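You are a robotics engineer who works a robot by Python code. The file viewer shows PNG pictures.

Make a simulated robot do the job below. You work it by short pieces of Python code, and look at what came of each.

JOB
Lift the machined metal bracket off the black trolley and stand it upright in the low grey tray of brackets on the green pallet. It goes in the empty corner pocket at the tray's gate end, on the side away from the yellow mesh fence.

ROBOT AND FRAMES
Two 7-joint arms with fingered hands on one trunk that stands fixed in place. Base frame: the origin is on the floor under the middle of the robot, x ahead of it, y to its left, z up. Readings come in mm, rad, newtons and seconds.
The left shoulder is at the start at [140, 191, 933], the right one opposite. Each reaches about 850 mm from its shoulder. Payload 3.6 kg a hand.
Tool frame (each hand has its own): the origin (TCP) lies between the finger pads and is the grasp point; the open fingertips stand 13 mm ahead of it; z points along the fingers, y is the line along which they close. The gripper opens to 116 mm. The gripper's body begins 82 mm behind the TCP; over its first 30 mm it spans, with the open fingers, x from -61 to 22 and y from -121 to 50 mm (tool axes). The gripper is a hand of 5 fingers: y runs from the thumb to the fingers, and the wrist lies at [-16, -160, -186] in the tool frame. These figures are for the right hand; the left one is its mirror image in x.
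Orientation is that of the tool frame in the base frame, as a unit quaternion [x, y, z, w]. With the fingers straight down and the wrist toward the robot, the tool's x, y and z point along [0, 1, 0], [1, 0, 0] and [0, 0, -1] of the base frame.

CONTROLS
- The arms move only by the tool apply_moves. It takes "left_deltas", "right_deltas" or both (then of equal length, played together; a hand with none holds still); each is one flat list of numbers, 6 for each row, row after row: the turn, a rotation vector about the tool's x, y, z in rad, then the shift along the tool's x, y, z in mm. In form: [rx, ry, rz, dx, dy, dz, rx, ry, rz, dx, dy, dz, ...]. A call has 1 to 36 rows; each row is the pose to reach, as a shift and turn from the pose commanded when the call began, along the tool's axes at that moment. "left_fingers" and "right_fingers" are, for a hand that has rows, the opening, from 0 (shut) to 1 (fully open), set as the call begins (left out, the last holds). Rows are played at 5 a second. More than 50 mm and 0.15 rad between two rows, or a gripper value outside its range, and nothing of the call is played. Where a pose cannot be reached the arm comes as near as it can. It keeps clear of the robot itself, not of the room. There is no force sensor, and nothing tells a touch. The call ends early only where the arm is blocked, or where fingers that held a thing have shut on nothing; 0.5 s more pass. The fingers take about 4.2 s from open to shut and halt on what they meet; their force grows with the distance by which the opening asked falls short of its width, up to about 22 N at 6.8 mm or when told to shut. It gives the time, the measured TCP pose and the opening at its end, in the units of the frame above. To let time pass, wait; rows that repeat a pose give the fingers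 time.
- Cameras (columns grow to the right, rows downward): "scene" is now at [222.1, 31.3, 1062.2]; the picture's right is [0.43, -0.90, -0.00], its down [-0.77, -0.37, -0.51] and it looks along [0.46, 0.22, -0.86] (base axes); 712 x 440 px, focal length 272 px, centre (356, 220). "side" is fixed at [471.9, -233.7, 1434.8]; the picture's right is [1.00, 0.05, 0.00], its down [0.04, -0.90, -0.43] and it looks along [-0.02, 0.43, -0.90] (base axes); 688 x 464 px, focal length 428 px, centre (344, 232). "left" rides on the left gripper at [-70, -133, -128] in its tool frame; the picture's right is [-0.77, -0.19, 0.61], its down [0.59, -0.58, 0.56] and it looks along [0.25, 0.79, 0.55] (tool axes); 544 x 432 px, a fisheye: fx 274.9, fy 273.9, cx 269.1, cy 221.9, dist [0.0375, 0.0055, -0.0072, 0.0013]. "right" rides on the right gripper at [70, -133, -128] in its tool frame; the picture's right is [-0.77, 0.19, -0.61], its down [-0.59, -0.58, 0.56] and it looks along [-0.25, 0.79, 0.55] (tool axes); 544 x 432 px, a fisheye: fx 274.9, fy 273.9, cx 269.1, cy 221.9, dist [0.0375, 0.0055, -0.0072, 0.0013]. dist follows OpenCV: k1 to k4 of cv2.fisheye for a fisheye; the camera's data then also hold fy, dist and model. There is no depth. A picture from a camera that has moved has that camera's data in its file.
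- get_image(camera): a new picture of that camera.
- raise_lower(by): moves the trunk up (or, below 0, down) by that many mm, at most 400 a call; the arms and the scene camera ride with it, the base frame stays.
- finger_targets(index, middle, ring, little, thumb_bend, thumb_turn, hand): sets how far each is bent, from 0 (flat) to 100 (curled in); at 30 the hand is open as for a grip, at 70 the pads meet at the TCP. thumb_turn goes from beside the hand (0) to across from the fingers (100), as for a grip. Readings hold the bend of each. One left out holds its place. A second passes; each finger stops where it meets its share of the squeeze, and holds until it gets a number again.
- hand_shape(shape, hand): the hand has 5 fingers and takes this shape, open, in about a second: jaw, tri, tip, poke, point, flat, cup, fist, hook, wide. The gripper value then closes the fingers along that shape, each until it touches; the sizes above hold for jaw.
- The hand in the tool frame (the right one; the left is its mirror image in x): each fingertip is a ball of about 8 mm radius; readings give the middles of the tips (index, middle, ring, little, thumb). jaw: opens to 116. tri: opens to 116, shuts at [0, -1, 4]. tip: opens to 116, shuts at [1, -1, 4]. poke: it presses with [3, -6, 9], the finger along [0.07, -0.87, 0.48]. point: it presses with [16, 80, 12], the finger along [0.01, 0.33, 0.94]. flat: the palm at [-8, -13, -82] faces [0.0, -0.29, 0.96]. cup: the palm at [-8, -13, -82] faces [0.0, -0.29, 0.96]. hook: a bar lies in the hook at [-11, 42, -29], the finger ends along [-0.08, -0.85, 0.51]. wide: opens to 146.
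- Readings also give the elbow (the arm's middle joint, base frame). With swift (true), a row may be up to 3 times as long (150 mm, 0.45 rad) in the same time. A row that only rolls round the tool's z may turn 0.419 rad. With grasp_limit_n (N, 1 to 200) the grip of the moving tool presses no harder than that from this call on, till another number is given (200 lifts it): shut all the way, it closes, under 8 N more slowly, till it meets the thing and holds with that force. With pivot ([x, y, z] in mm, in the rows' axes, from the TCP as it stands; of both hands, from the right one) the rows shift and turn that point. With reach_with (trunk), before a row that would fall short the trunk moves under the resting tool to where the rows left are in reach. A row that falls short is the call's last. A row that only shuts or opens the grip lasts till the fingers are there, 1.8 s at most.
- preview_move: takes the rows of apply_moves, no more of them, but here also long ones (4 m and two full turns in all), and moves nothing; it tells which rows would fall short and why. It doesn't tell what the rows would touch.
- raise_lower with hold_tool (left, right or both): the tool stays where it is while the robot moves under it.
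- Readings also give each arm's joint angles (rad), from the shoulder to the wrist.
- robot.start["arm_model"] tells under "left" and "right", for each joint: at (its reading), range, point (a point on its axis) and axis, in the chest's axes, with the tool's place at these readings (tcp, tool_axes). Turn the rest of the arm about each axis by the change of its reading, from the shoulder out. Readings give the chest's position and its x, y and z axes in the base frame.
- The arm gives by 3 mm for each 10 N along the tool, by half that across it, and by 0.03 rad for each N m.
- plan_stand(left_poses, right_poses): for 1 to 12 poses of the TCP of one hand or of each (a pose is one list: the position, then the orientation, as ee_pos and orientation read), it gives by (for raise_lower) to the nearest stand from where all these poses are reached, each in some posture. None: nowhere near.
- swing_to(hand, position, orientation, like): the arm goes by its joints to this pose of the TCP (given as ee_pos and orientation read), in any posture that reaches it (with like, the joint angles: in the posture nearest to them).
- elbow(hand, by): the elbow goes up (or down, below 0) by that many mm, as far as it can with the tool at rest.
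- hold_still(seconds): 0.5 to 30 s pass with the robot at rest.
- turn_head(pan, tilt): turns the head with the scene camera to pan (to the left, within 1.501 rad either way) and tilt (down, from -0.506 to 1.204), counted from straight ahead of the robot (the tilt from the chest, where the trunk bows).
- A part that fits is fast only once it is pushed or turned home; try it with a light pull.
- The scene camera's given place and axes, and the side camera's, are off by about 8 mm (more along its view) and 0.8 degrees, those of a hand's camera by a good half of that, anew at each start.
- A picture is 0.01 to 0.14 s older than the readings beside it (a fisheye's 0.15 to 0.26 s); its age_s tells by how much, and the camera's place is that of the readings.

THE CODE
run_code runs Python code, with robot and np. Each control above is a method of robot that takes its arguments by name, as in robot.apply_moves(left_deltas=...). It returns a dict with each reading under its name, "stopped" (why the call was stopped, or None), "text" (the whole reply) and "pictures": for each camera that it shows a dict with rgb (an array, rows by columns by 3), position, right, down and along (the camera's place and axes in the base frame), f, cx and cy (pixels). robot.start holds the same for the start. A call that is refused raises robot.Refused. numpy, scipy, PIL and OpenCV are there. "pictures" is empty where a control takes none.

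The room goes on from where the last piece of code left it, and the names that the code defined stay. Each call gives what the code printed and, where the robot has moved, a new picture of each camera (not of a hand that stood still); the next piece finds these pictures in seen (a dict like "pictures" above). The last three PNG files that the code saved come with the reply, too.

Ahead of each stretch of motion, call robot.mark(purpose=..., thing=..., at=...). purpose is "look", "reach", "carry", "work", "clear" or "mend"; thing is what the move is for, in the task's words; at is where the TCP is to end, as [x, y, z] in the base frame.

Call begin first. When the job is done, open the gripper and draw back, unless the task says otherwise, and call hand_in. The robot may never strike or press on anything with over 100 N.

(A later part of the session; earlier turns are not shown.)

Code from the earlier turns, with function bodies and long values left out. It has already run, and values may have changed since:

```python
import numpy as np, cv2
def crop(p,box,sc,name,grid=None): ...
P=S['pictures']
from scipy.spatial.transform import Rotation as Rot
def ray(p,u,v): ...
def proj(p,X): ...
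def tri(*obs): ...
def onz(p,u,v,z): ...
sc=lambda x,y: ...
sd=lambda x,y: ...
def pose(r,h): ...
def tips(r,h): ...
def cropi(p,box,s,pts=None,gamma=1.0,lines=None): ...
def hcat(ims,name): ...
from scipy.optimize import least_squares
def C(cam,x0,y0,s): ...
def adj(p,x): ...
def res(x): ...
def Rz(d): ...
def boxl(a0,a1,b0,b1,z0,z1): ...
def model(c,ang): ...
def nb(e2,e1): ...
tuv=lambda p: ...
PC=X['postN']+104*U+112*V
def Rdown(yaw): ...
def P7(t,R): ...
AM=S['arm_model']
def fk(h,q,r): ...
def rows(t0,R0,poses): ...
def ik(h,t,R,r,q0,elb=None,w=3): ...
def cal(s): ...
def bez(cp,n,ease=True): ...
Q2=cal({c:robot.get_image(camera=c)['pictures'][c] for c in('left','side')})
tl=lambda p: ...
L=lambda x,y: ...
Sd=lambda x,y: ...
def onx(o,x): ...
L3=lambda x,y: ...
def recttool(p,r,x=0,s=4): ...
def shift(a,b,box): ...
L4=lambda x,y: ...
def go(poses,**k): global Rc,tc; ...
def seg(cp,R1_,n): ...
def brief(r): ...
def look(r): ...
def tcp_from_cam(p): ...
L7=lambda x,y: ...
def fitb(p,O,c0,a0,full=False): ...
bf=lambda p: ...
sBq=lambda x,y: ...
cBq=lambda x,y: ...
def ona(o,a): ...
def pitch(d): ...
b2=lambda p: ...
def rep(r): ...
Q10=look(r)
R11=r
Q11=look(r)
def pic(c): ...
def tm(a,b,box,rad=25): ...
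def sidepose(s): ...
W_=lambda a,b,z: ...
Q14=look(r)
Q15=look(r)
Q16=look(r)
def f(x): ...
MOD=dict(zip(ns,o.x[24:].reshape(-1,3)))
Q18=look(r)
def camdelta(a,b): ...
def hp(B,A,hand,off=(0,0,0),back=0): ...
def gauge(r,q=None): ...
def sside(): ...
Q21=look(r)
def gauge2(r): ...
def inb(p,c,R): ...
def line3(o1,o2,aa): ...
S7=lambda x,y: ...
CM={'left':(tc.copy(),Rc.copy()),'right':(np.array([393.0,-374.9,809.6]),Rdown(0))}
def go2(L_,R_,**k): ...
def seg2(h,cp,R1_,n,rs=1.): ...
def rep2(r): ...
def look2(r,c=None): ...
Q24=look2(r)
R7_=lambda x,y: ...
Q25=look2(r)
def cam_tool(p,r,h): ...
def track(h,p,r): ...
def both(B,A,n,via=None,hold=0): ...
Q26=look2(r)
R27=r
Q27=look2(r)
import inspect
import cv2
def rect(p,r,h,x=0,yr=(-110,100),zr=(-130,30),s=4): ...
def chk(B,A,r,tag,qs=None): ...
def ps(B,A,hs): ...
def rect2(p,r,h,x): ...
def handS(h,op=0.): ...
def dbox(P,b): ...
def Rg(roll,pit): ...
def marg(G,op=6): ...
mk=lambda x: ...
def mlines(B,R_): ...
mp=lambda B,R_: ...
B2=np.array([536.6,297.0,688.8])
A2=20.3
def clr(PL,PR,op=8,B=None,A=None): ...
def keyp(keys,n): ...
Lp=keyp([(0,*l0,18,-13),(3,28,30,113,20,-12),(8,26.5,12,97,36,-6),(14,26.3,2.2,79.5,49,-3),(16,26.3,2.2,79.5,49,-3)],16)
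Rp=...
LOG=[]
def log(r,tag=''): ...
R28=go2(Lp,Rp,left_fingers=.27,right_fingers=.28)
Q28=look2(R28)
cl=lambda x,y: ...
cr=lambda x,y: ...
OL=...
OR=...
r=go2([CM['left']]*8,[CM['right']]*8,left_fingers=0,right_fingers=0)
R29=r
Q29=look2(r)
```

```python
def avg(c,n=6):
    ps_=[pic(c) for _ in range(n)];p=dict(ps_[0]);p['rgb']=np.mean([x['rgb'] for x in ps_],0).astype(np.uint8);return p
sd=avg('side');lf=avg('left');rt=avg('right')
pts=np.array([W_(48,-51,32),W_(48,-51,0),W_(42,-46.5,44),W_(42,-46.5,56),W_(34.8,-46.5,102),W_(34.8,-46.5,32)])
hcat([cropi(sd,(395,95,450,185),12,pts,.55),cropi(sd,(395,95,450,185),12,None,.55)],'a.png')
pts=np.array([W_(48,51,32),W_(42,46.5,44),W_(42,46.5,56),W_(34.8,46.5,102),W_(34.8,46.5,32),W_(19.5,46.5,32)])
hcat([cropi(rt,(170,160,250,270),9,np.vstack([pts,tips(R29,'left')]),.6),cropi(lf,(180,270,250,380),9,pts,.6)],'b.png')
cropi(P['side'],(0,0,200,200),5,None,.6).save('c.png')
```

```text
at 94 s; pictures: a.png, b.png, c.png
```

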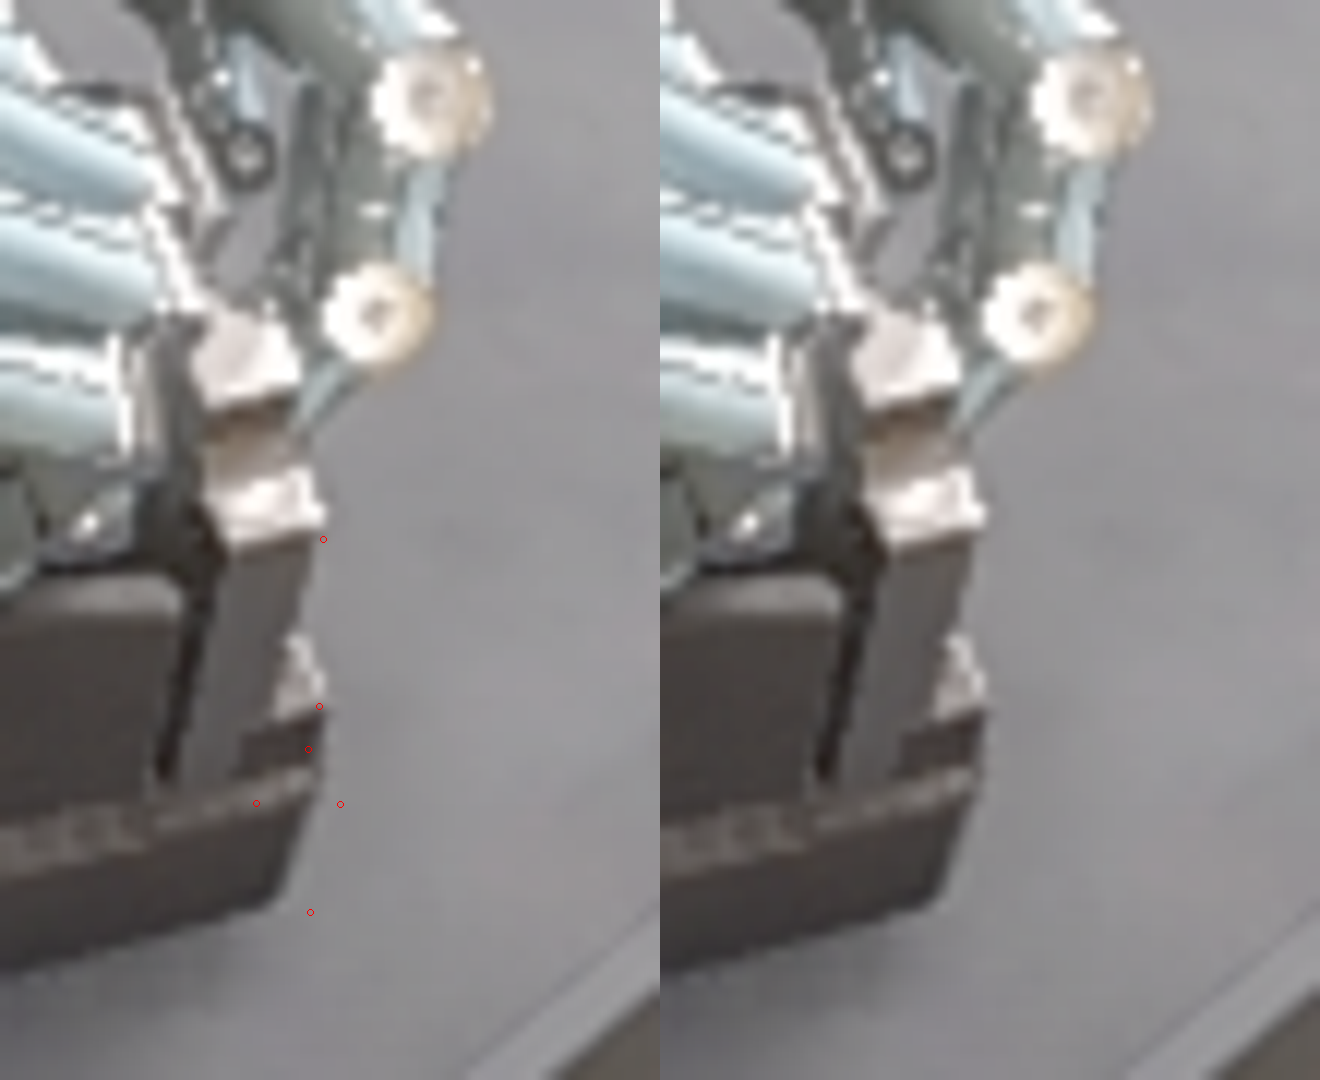

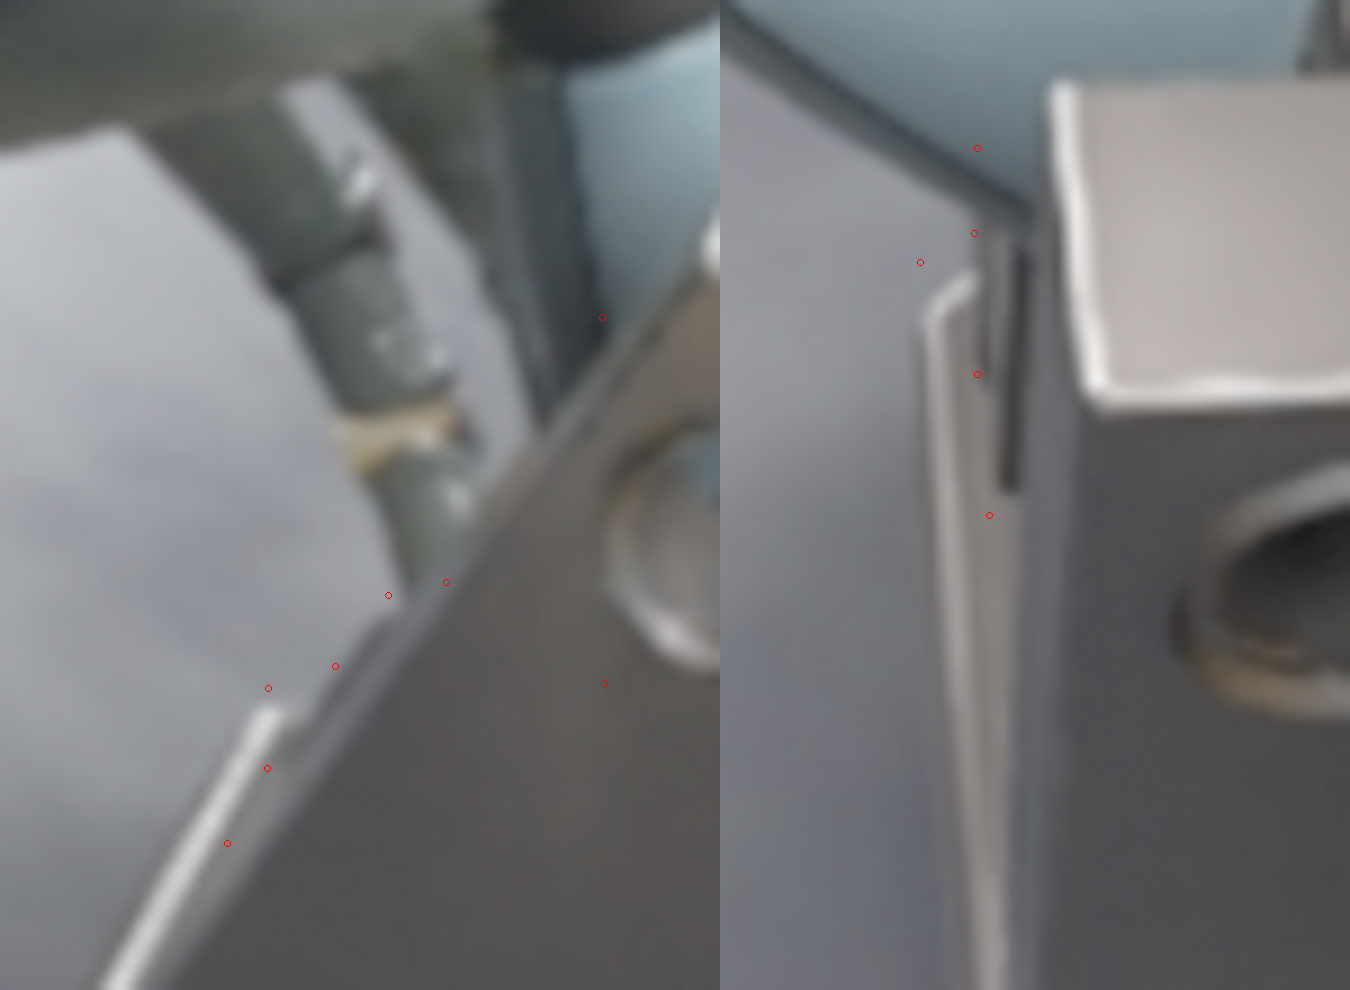

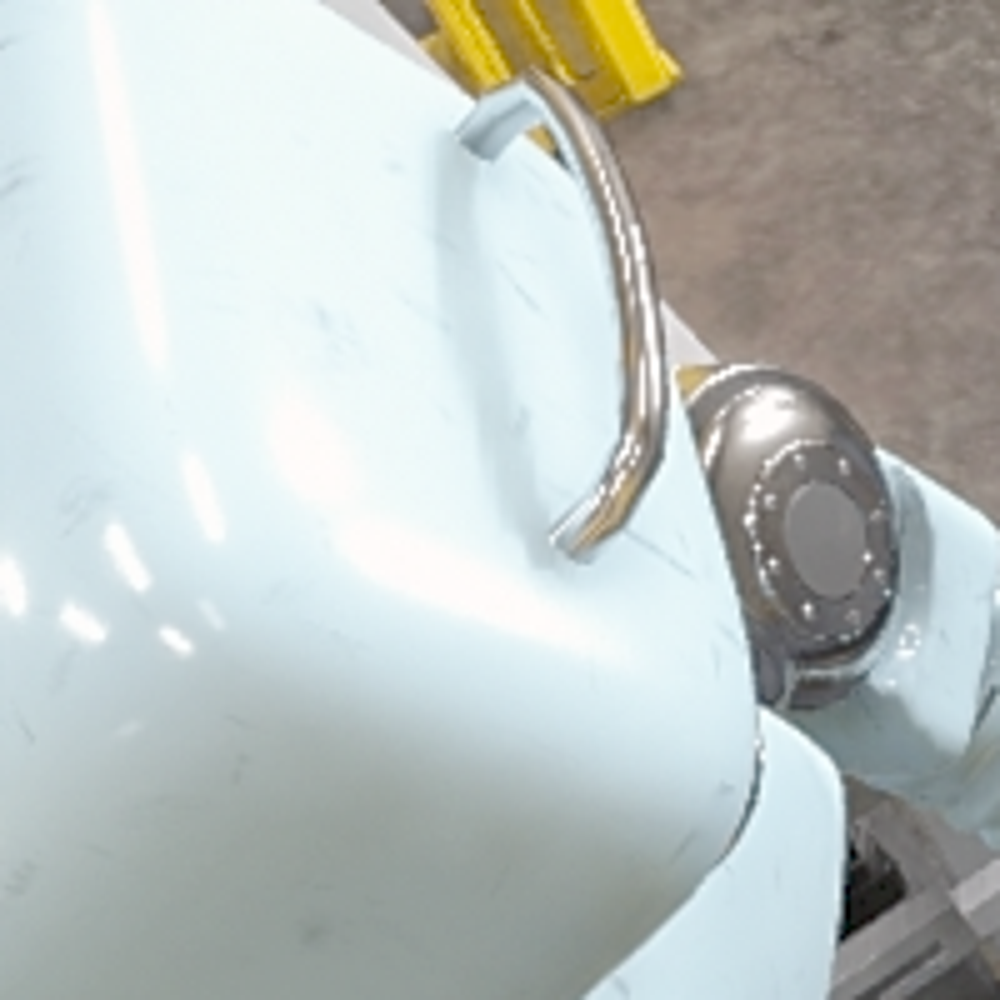

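```python
def toolcam(p,r,h):
    t_,M_=pose(r,h);c=dict(p)
    c['position']=(np.array(p['position'])-t_)@M_
    for k in('right','down','along'): c[k]=np.array(p[k])@M_
    return c
MOD['bbfl']=np.array([-48.5,50.8,0.]);MOD['sadRi']=np.array([-30.6,-26.2,119.5])
O0={'left':{'e1ol':cl(167,743),'e1or':cl(466,724),'e1il':cl(147,597),'e1in':cl(421,590),'sadL':cl(412,858),'sad':cl(781,792),'e2of':cl(882,671),'btfl':cl(133,1116),'ring':cl(303,820),'sadRi':cl(729,703)},
    'right':{'ring':cr(655,360),'e1ol':cr(634,237),'e1il':cr(651,201),'e1or':cr(782,345),'btfl':cr(312,666),'btnl':cr(727,897),'bbnl':cr(646,952),'bbfl':cr(258,743),'h2':cr(912,672)}}
TK={}
def setref(h,p,r,O):
    c,R_,*rest=fitb(p,O,B2,A2);print(h,b2(c),rest);t_,M_=pose(r,h)
    P3={}
    for n,uv in O.items():
        o,d=ray(p,*uv);w=c+R_@MOD[n];P3[n]=((o+d*((w-o)@d))-c)@R_
    TK[h]=dict(p=p,O=O,P=P3,cam=toolcam(p,r,h),c=(c-t_)@M_,R=M_.T@R_,x=np.zeros(6),tcp0=(t_-c)@R_)
def trk(h,p,r,show=True):
    T=TK[h];O={}
    TR=lambda x:(T['c']+x[:3],Rot.from_rotvec(x[3:]).as_matrix()@T['R'])
    pad=lambda q_:{'rgb':cv2.copyMakeBorder(q_['rgb'],0,60,0,60,cv2.BORDER_REPLICATE)}
    a_,b_=pad(T['p']),pad(p)
    for n,(u,v) in T['O'].items():
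        u_,v_=int(round(u)),int(round(v));w=22 if n=='ring' else 9
        d,s=tm(a_,b_,(u_-w,v_-w,u_+w,v_+w),24)
        if s>.75 and v+d[1]<426: O[n]=np.array([u,v])+d
    for it in range(3):
        f=lambda x:np.concatenate([proj(T['cam'],TR(x)[0]+TR(x)[1]@T['P'][n])[0]-uv for n,uv in O.items()])
        o=least_squares(f,T['x'],x_scale='jac',loss='soft_l1',f_scale=.5);e=np.linalg.norm(o.fun.reshape(-1,2),axis=1)
        if e.max()<2 or len(O)<=5: break
        O.pop(list(O)[e.argmax()])
    T['x']=o.x;c,R_=TR(o.x);t_,M_=pose(r,h);cw,Rw=t_+M_@c,M_@R_
    if show: print('  ',h,len(O),'err %.1f'%e.max(),'slip',-R_.T@c-T['tcp0'],'relrot',np.degrees(Rot.from_matrix(T['R'].T@R_).as_rotvec()),'| bracket',cw,'ypr',Rot.from_matrix(Rw).as_euler('ZYX',degrees=True))
    return cw,Rw
setref('left',lf,R29,O0['left']);setref('right',rt,R29,O0['right'])
def rep3(r,A):
    print(r['stopped'],r['time'],'chest',r['chest position'])
    for h in('left','right'):
        t_,M_=pose(r,h)
        print(' ',h,'w',r[h+'_gripper_width'],'off',Rz(A).T@(t_-CM[h][0]),Rz(A).T@Rot.from_matrix(M_@CM[h][1].T).as_rotvec()*1000,'elbow',r[h+'_elbow'],r[h+'_joint angles'])
        print('    tips',r[h+'_fingertips'])
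    q_={k:pic(k) for k in('side','scene','left','right')}
    q_['B']={h:trk(h,q_[h],r) for h in('left','right')}
    hcat([cropi(q_['left'],(180,150,460,432),3,None,.7),cropi(q_['right'],(110,150,390,432),3,None,.7)],'a.png')
    u,v=proj(q_['side'],q_['B']['left'][0]+[0,0,70])[0].astype(int);u=int(u);v=int(min(v,394))
    cropi(q_['side'],(u-80,v-70,u+80,v+70),6,None,.7).save('b.png')
    return q_
GR={'left':(np.array([28.3,1.3,80.]),49,-3),'right':(np.array([-39.2,-1.7,103.5]),-3,11)}
robot.mark(purpose='carry',thing='machined metal bracket',at=hp(PC,-40,'right')[0].round().tolist())
R30=both(B2+[0,0,11],A2,5,hold=4);log(R30,'30');Q30=rep3(R30,A2)
```

```text
left [ 0.55 -0.02 -0.38] [np.float64(19.763836268528564), array([-0.,  0.]), np.float64(1.586030109559033)]
right [ 1.24 -0.36  1.25] [np.float64(20.23509271084652), array([-0., -0.]), np.float64(1.2880847643051254)]
None 96.3 chest [24.4, 2.0, 1221.4]
  left w 10.2 off [  0.56  -0.25 -10.1 ] [5.99 6.9  3.17] elbow [90.8, 328.5, 940.0] [0.126, 0.442, 0.171, 1.339, 1.244, -0.621, 0.049]
    tips [[-8.8, 12.2, 4.2], [10.5, 12.9, 4.3], [28.2, 19.5, 0.3], [44.8, 18.1, -16.4], [0.7, -16.4, 3.7]]
  right w 8.7 off [ 1.01  1.65 -6.8 ] [ 1.09  6.84 -0.46] elbow [289.5, -76.5, 1046.3] [1.073, -0.126, -1.501, 1.093, -0.106, -1.052, 1.656]
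    tips [[7.9, 11.9, 6.0], [-9.9, 12.0, 5.7], [-27.1, 13.1, -0.6], [-44.9, 16.2, -15.5], [-0.4, -16.6, 3.4]]
   left 10 err 1.1 slip [0.72 0.24 1.84] relrot [-0.17 -0.82  0.02] | bracket [535.44 296.97 688.32] ypr [19.64 -0.12  0.04]
   right 9 err 0.3 slip [ 2.58 -0.23  4.42] relrot [-0.04 -0.47 -0.11] | bracket [535.69 297.67 690.23] ypr [19.97 -0.31  0.01]
at 96 s; pictures: scene, right, side, a.png, b.png
```

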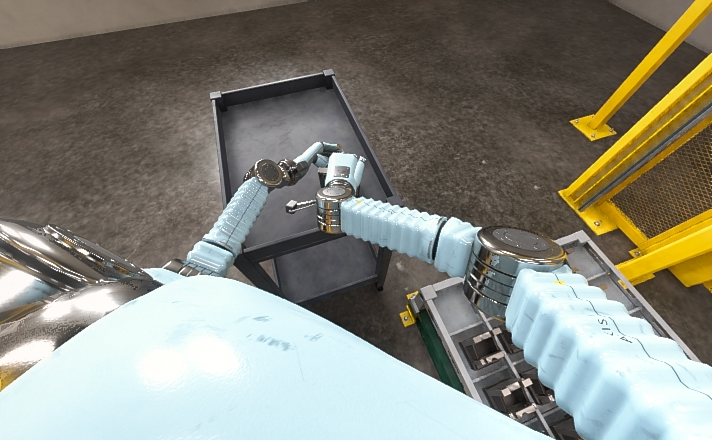

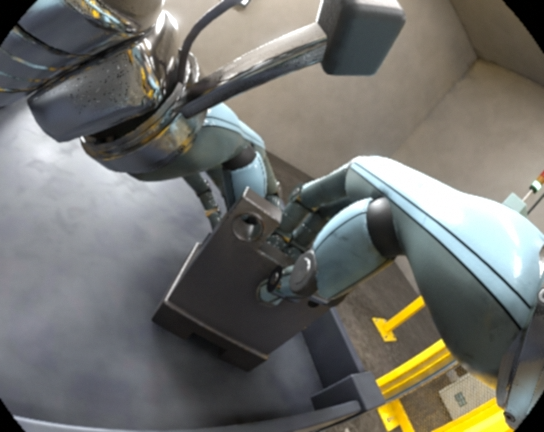

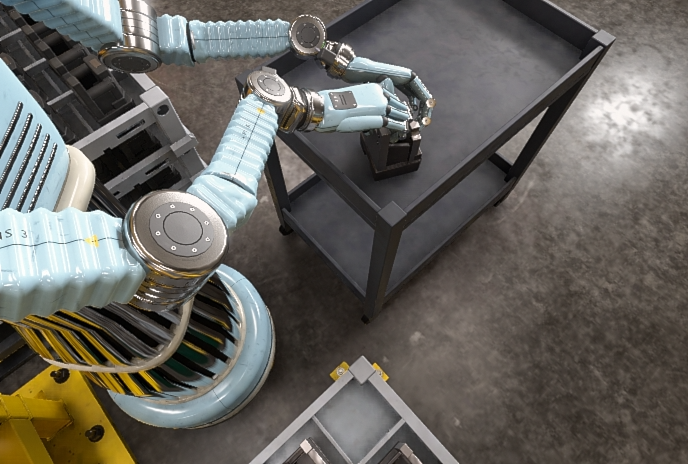

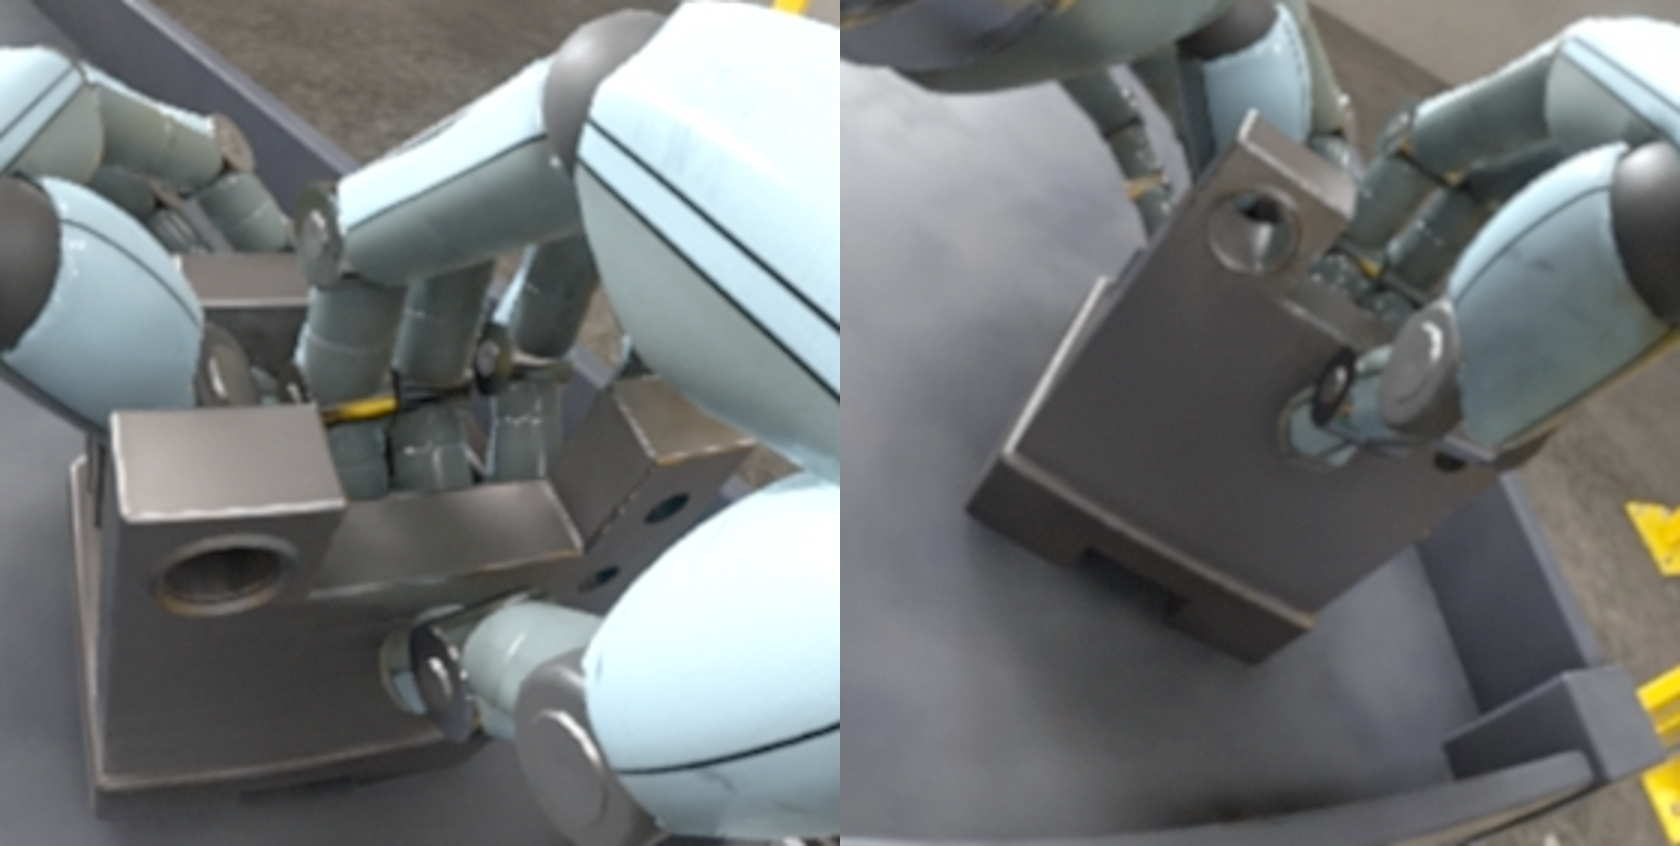

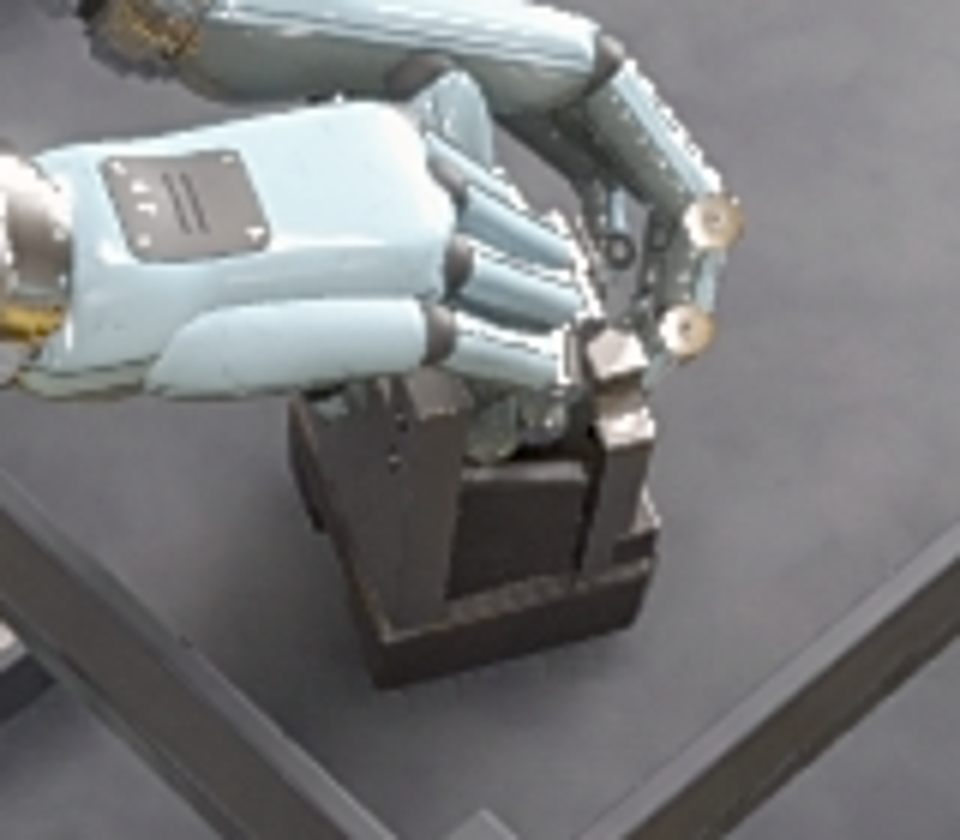

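```python
for n,Qx in(('24',Q24),('25',Q25),('26',Q26),('27',Q27),('28',Q28),('29',Q29),('30',Q30),('10',Q10),('11',Q11),('14',Q14),('15',Q15),('16',Q16),('18',Q18),('21',Q21)):
    print(n,camdelta(Q2['scene'],Qx['scene']),globals()['R'+n]['chest position'])
def jac(h,q_,r):
    t0,M0,_=fk(h,q_,r);J=np.zeros((6,7))
    for i in range(7):
        d=np.zeros(7);d[i]=1e-5;t1,M1,_=fk(h,q_+d,r);J[:3,i]=(t1-t0)/1e-2;J[3:,i]=Rot.from_matrix(M1@M0.T).as_rotvec()/1e-5
    return J
for h in('left','right'):
    print(h,jac(h,np.array(R30[h+'_joint angles']),R30)[2])
print(jac('left',np.array(R11['left_joint angles']),R11)[2])
print(R30['text'])
```

```text
24 ([0.53, -0.13, -0.04, 0.01, -0.11, 0.3], 9, np.float64(4.2)) [21.1, 0.0, 1221.5]
25 ([-0.67, 0.86, -0.29, -0.13, 0.07, 0.72], 7, np.float64(3.3)) [21.1, 1.1, 1220.3]
26 ([-1.57, 2.63, 0.24, -0.62, -0.04, 0.87], 7, np.float64(3.9)) [23.5, 2.0, 1220.5]
27 ([-1.79, 2.5, 0.13, -0.39, -0.33, 0.7], 9, np.float64(12.7)) [23.7, 2.2, 1220.5]
28 ([-0.48, 0.48, 0.03, -0.05, -0.23, 0.83], 7, np.float64(6.5)) [21.3, 0.5, 1220.9]
29 ([-0.8, 1.37, -0.02, -0.34, -0.02, 0.56], 6, np.float64(0.7)) [22.1, 1.3, 1221.5]
30 ([-1.53, 2.64, -0.04, -0.56, -0.07, 0.63], 8, np.float64(2.3)) [24.4, 2.0, 1221.4]
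10 ([0.75, -1.62, 1.04, 0.07, 0.06, 0.1], 13, np.float64(9.9)) [18.7, 0.7, 1220.8]
11 ([-0.35, 0.98, -0.16, -0.09, -0.03, 0.02], 13, np.float64(3.8)) [22.9, 0.3, 1221.5]
14 ([0.08, -0.11, -0.02, 0.02, 0.03, -0.03], 13, np.float64(2.1)) [20.8, -0.6, 1222.1]
15 ([-0.51, 1.08, -0.58, 0.03, -0.02, -0.01], 13, np.float64(4.9)) [22.9, 0.6, 1220.7]
16 ([-1.47, 1.97, 0.31, -0.3, -0.08, 0.02], 13, np.float64(5.7)) [23.1, 2.0, 1220.5]
18 ([-1.62, 2.24, -0.12, -0.2, -0.16, -0.06], 13, np.float64(1.8)) [24.0, 1.9, 1220.5]
21 ([-1.47, 2.35, -0.1, -0.27, -0.11, 0.0], 13, np.float64(3.8)) [23.4, 1.9, 1221.0]
left [0.49 0.13 0.21 0.42 0.13 0.11 0.03]
right [ 0.45 -0.14  0.24  0.16 -0.16  0.01  0.02]
[ 0.47  0.28  0.26  0.38 -0.02  0.16  0.01]
time: 96.3
left_ee_pos: [563.3, 308.0, 769.7]
left_orientation: [0.527, 0.743, -0.257, 0.323]
left_gripper_width: 10.2
left_shape: jaw
left_bend: [67.0, 66.0, 62.0, 65.0, 64.0, 100.0]
left_fingertips: [[-8.8, 12.2, 4.2], [10.5, 12.9, 4.3], [28.2, 19.5, 0.3], [44.8, 18.1, -16.4], [0.7, -16.4, 3.7]]
left_joint angles: [0.126, 0.442, 0.171, 1.339, 1.244, -0.621, 0.049]
left_elbow: [90.8, 328.5, 940.0]
right_ee_pos: [500.8, 283.7, 796.5]
right_orientation: [0.571, 0.815, 0.091, 0.031]
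right_gripper_width: 8.7
right_shape: jaw
right_bend: [67.0, 67.0, 67.0, 66.0, 65.0, 100.0]
right_fingertips: [[7.9, 11.9, 6.0], [-9.9, 12.0, 5.7], [-27.1, 13.1, -0.6], [-44.9, 16.2, -15.5], [-0.4, -16.6, 3.4]]
right_joint angles: [1.073, -0.126, -1.501, 1.093, -0.106, -1.052, 1.656]
right_elbow: [289.5, -76.5, 1046.3]
left joints allow a turn about the tool's z of: [0.0, 0.0]
right joints allow a turn about the tool's z of: [0.175, -1.396]
trunk travel left (down, up): [-414.0, 349.0]
chest position: [24.4, 2.0, 1221.4]
chest axes: [[0.9973, -0.0002, -0.0728], [0.0001, 1.0, -0.0015], [0.0728, 0.0015, 0.9973]]
head pan, tilt: [0.449, 1.031]
at 96 s; pictures: none, as the robot has not moved
```

```python
def nudge(dl,dr,n=3,hold=2,A=None,**k):
    A=A2 if A is None else A;o=[]
    for h,d in(('left',dl),('right',dr)):
        s=seg2(h,[CM[h][0]+Rz(A)@np.array(d,float)],CM[h][1],n);o.append(s+[s[-1]]*hold)
    return go2(*o,**k)
R31=nudge([0,0,6],[0,0,2]);log(R31,'31');Q31=rep3(R31,A2);print(camdelta(Q2['scene'],Q31['scene']),shift(Q29['side'],Q31['side'],(368,160,425,184)),shift(Q29['side'],Q30['side'],(368,160,425,184)))
```

```text
None 97.5 chest [24.4, 2.1, 1221.4]
  left w 10.8 off [-0.03  0.18 -5.8 ] [3.73 2.21 2.31] elbow [89.4, 330.5, 941.7] [0.12, 0.447, 0.173, 1.367, 1.227, -0.628, 0.08]
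    tips [[-7.8, 11.4, 4.2], [10.5, 12.9, 4.3], [28.2, 15.1, -1.1], [44.4, 16.2, -15.8], [0.5, -15.6, 3.2]]
  right w 8.7 off [ 1.53  1.03 -6.3 ] [ 1.09  6.84 -0.46] elbow [287.5, -78.4, 1046.3] [1.075, -0.126, -1.497, 1.096, -0.103, -1.054, 1.653]
    tips [[7.9, 11.9, 6.0], [-9.9, 12.0, 5.7], [-27.1, 13.1, -0.6], [-44.9, 16.2, -15.5], [-0.4, -16.6, 3.4]]
   left 8 err 0.7 slip [ 1.09 -0.14 10.73] relrot [ 0.06 -0.54 -0.51] | bracket [534.1  297.84 689.73] ypr [19.06 -0.1   0.13]
   right 8 err 2.0 slip [ 2.26 -0.1   6.08] relrot [-0.03 -0.34 -0.26] | bracket [536.54 297.11 690.98] ypr [19.83 -0.18  0.02]
([-1.71, 2.51, 0.29, -0.35, -0.17, 0.53], 8, np.float64(3.2)) (0.99, [-0.26, -0.15]) (0.993, [-0.4, 0.03])
at 98 s; pictures: scene, left, side, a.png, b.png
```

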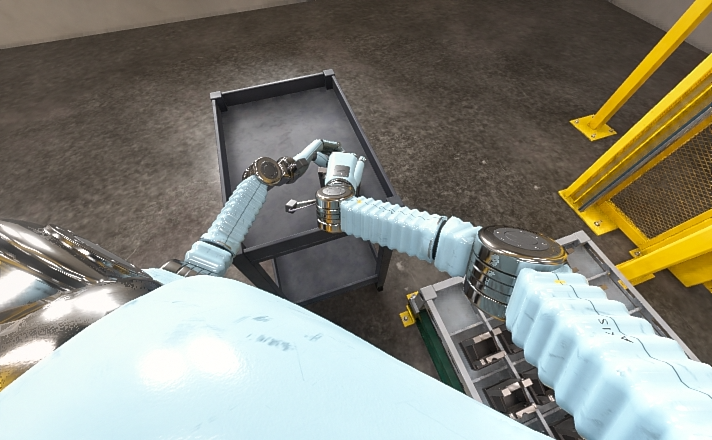

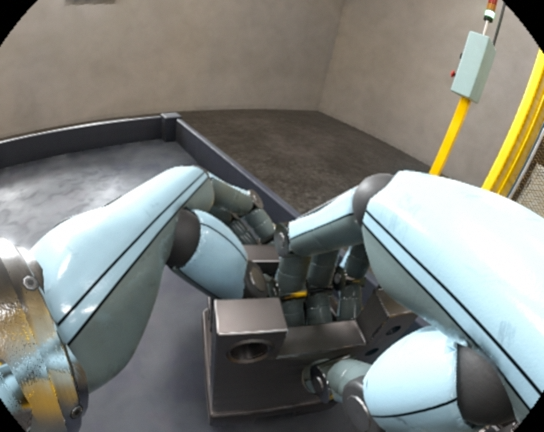

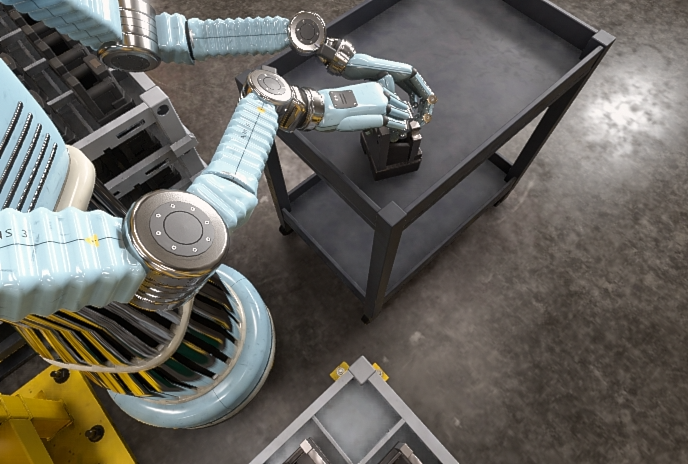

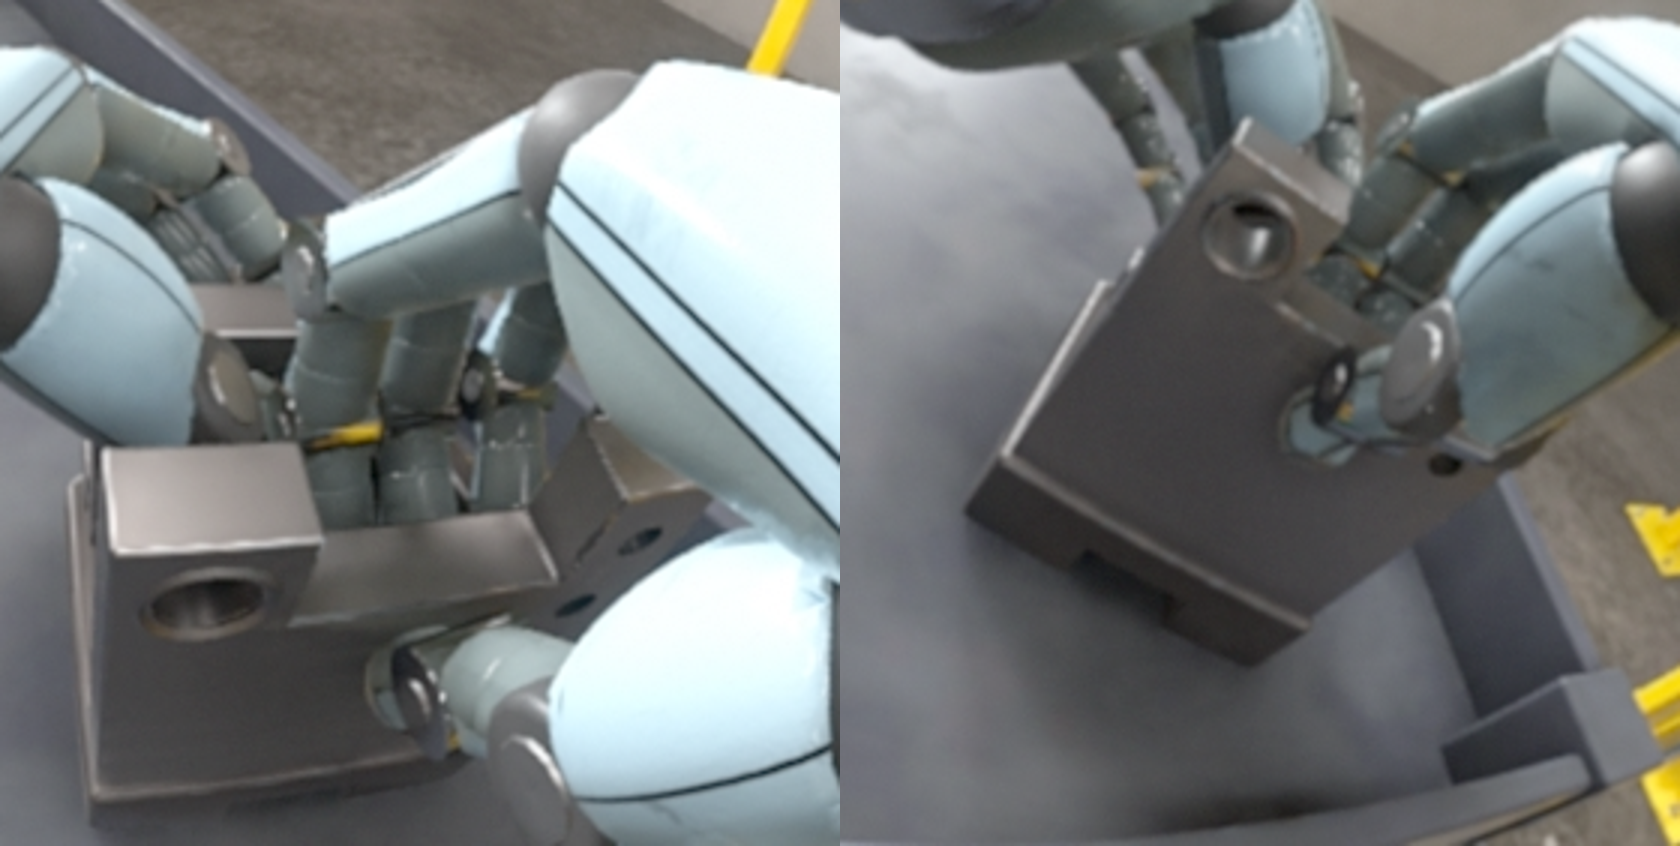

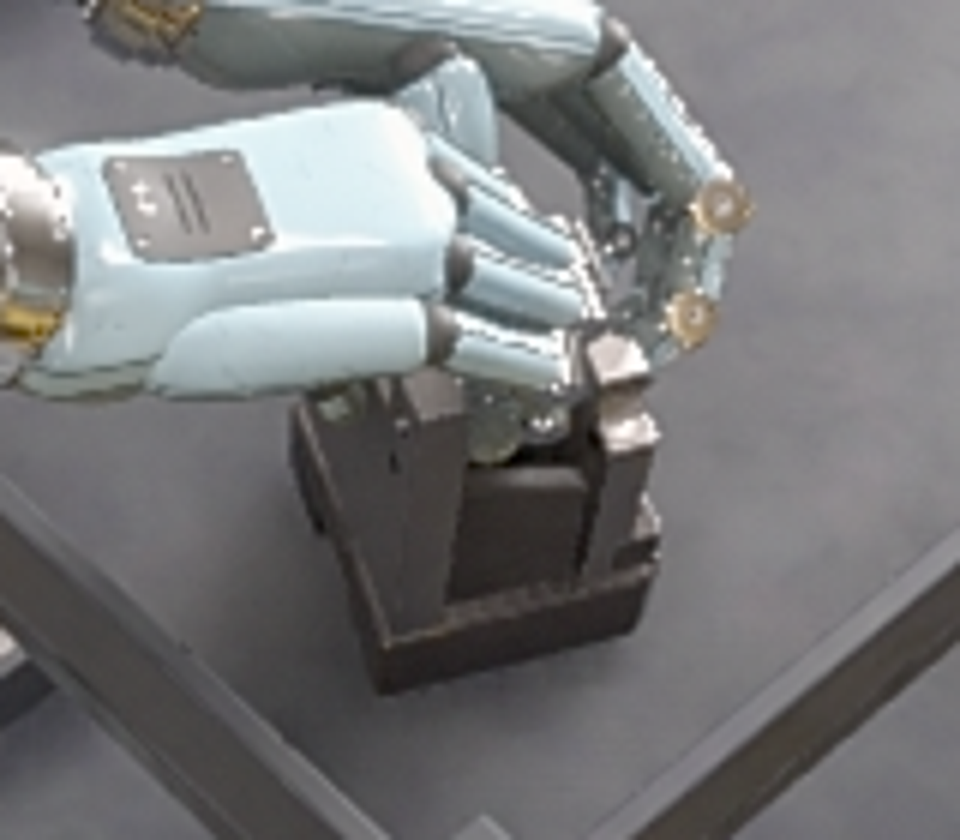

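```python
for k in['R2','R10','R11','R12','R13','R14','R15','R16','R17','R18','R19','R20','R21','R22','R23','R24','R25','R26','R27','R28','R29','R30','R31']:
    r_=globals()[k];s=k+' '
    for h in('left','right'):
        t_,M_=pose(r_,h);a,b,_=fk(h,np.array(r_[h+'_joint angles']),r_)
        s+=' %s %s %s'%(h,(t_-a).round(1),(Rot.from_matrix(M_@b.T).as_rotvec()*1000).round(0))
    print(s,r_['chest axes'][0],r_['chest axes'][1][2],r_['trunk travel left (down, up)'])
print(robot.start['text'][:3000])
print([k for k in robot.start])
print({k:v for k,v in AM['left'].items() if k not in('point','axis')})
```

```text
R2  left [-1.   0.2 -1.5] [-1. -2. -0.] right [ 0.2 -2.1 -0.7] [-2. -2. -0.] [0.9975, 0.0, -0.0707] -0.0001 [-414.0, 349.0]
R10  left [ 1.3 -0.1 -1.2] [-1.  3. -0.] right [ 1.  -0.9  0.2] [-1. -1.  1.] [0.9976, 0.001, -0.0689] 0.0005 [-414.0, 349.0]
R11  left [-0.2 -0.5 -0.6] [-2. -1. -1.] right [ 0.9 -1.3 -1.6] [ 1.  0. -0.] [0.9974, -0.0002, -0.0716] -0.0004 [-414.0, 349.0]
R12  left [ 2.1 -0.  -1.3] [2. 2. 2.] right [ 1.5  0.7 -2.3] [-0. -1.  1.] [0.9975, 0.0008, -0.0705] 0.0 [-414.0, 349.0]
R13  left [ 1.6  0.2 -1.1] [-1. -3. -0.] right [ 1.3  0.9 -2.2] [-0. -1.  1.] [0.9975, -0.0004, -0.0707] 0.0 [-414.0, 349.0]
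R14  left [ 0.7  0.2 -0.8] [0. 0. 2.] right [ 1.2  0.6 -2.8] [ 1.  0. -1.] [0.9975, 0.0, -0.0707] 0.0 [-414.0, 349.0]
R15  left [-0.8 -0.1  0.6] [2. 2. 1.] right [-0.1  1.   0.4] [ 2. -1. -2.] [0.9974, -0.0005, -0.0718] -0.0006 [-414.0, 349.0]
R16  left [ 1.9 -0.9  0.8] [ 1. -0.  1.] right [0.1 0.3 0.3] [ 1.  0. -0.] [0.9974, 0.0002, -0.0727] -0.0015 [-414.0, 349.0]
R17  left [0.6 1.7 0.7] [ 0. -3.  1.] right [-0.4  0.6  0.5] [ 0. -1. -1.] [0.9974, -0.0001, -0.0718] -0.001 [-414.0, 349.0]
R18  left [-0.5  0.8 -0.6] [ 2. -1.  2.] right [-0.1  0.6 -0.3] [ 1. -1. -0.] [0.9973, -0.0003, -0.0729] -0.0017 [-414.0, 349.0]
R19  left [-0.6  1.7 -0.9] [ 2.  2. -2.] right [ 0.1  0.4 -1. ] [-0. -0.  1.] [0.9974, -0.0005, -0.0714] -0.0004 [-414.0, 349.0]
R20  left [-0.4  0.4 -0.7] [ 2.  2. -1.] right [ 1.7 -1.1 -0.1] [-1. -1. -0.] [0.9973, -0.0001, -0.0729] -0.0016 [-414.0, 349.0]
R21  left [ 0.4 -0.8 -0.7] [ 0.  1. -1.] right [ 2.  -0.4  0.3] [-0. -3.  1.] [0.9973, -0.0003, -0.073] -0.0016 [-414.0, 349.0]
R22  left [-1.5 -0.1  0.1] [2. 1. 2.] right [-0.4 -1.4 -0.2] [ 2. -1. -0.] [0.9975, 0.0009, -0.0706] -0.0014 [-414.0, 349.0]
R23  left [ 0.3 -0.4 -1.1] [ 1. -1.  2.] right [-0.7 -1.8 -1.3] [-1. -1. -3.] [0.9974, 0.0002, -0.072] -0.0013 [-414.0, 349.0]
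R24  left [-0.5  0.4 -1.4] [ 3.  3. -2.] right [ 0.5 -0.7 -0.4] [ 0.  3. -1.] [0.9975, -0.0002, -0.0705] 0.0 [-414.0, 349.0]
R25  left [ 1.  -0.4  1.5] [ 1. -2.  1.] right [ 1.6 -1.3  1.9] [ 1.  1. -2.] [0.9975, -0.0002, -0.0711] -0.0006 [-414.0, 349.0]
R26  left [-0.1  0.2  1.1] [-1.  1. -0.] right [ 0.8 -1.3  1.5] [-2. -1.  0.] [0.9974, 0.0001, -0.0727] -0.0015 [-414.0, 349.0]
R27  left [ 1.  -0.2  1.5] [ 0. -0.  4.] right [ 0.9 -0.5  1.9] [-2. -2. -1.] [0.9974, -0.0002, -0.0727] -0.0016 [-414.0, 349.0]
R28  left [1.9 0.9 1. ] [-0. -2.  1.] right [ 0.4 -0.4 -0.2] [-2.  2.  1.] [0.9975, -0.0001, -0.0705] -0.0004 [-414.0, 349.0]
R29  left [ 2.3 -0.5 -0.6] [-0.  1. -1.] right [ 1.   0.1 -0. ] [-1.  1.  2.] [0.9974, -0.0001, -0.0716] -0.0007 [-414.0, 349.0]
R30  left [-0.7 -0.1 -1.8] [-1.  2.  0.] right [-0.7  0.3 -1.1] [-2.  2. -0.] [0.9973, -0.0002, -0.0728] -0.0015 [-414.0, 349.0]
R31  left [-1.5  0.1  0.7] [ 1.  2. -1.] right [ 0.1 -1.1 -0.3] [-3.  1. -0.] [0.9973, 0.0001, -0.0728] -0.0017 [-414.0, 349.0]
time: 0.0
left_ee_pos: [592.0, 21.5, 522.5]
left_orientation: [0.707, 0.707, 0.0, 0.0]
left_gripper_width: 115.8
left_shape: jaw
left_bend: [30.0, 30.0, 30.0, 30.0, 30.0, 98.0]
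left_fingertips: [[-8.2, 65.9, 5.0], [10.2, 65.7, 3.9], [27.9, 66.2, -0.4], [43.7, 65.5, -20.2], [0.1, -67.1, 3.5]]
left_joint angles: [0.658, 0.349, -0.654, 1.888, -0.215, -1.344, 0.909]
left_elbow: [255.3, 257.5, 649.1]
right_ee_pos: [392.7, -374.8, 530.0]
right_orientation: [0.707, 0.707, 0.0, 0.001]
right_gripper_width: 115.8
right_shape: jaw
right_bend: [30.0, 30.0, 30.0, 30.0, 30.0, 98.0]
right_fingertips: [[9.3, 65.8, 4.6], [-10.7, 66.4, 3.7], [-28.1, 66.1, 0.3], [-44.5, 65.6, -20.1], [-0.2, -67.0, 4.2]]
right_joint angles: [-0.482, 0.803, 0.264, 2.218, 0.576, -0.548, 0.319]
right_elbow: [-43.7, -420.5, 795.9]
trunk travel left (down, up): [-134.0, 629.0]
chest position: [108.0, -0.6, 940.7]
chest axes: [[0.9322, 0.0001, -0.3619], [0.0, 1.0, 0.0002], [0.3619, -0.0002, 0.9322]]
head pan, tilt: [0.449, 1.031]
['stopped', 'text', 'time', 'left_ee_pos', 'left_orientation', 'left_gripper_width', 'left_shape', 'left_bend', 'left_fingertips', 'left_joint angles', 'left_elbow', 'right_ee_pos', 'right_orientation', 'right_gripper_width', 'right_shape', 'right_bend', 'right_fingertips', 'right_joint angles', 'right_elbow', 'trunk travel left (down, up)', 'chest position', 'chest axes', 'head pan, tilt', 'pictures', 'arm_model']
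{'at': [0.65747, 0.34976, -0.65415, 1.88862, -0.21537, -1.34373, 0.90949], 'range': [[-1.15192, 2.96706], [-0.40143, 2.56563], [-2.56563, 2.56563], [0.03491, 2.51327], [-2.86234, 2.86234], [-2.00713, 2.00713], [-3.00197, 3.00197]], 'slides': [False, False, False, False, False, False, False], 'tcp': [602.7, 22.1, -215.2], 'tool_axes': [[-0.0007, 1.0, 0.0001], [0.9323, 0.0006, 0.3618], [0.3618, 0.0003, -0.9323]]}
at 98 s; pictures: none, as the robot has not moved
```

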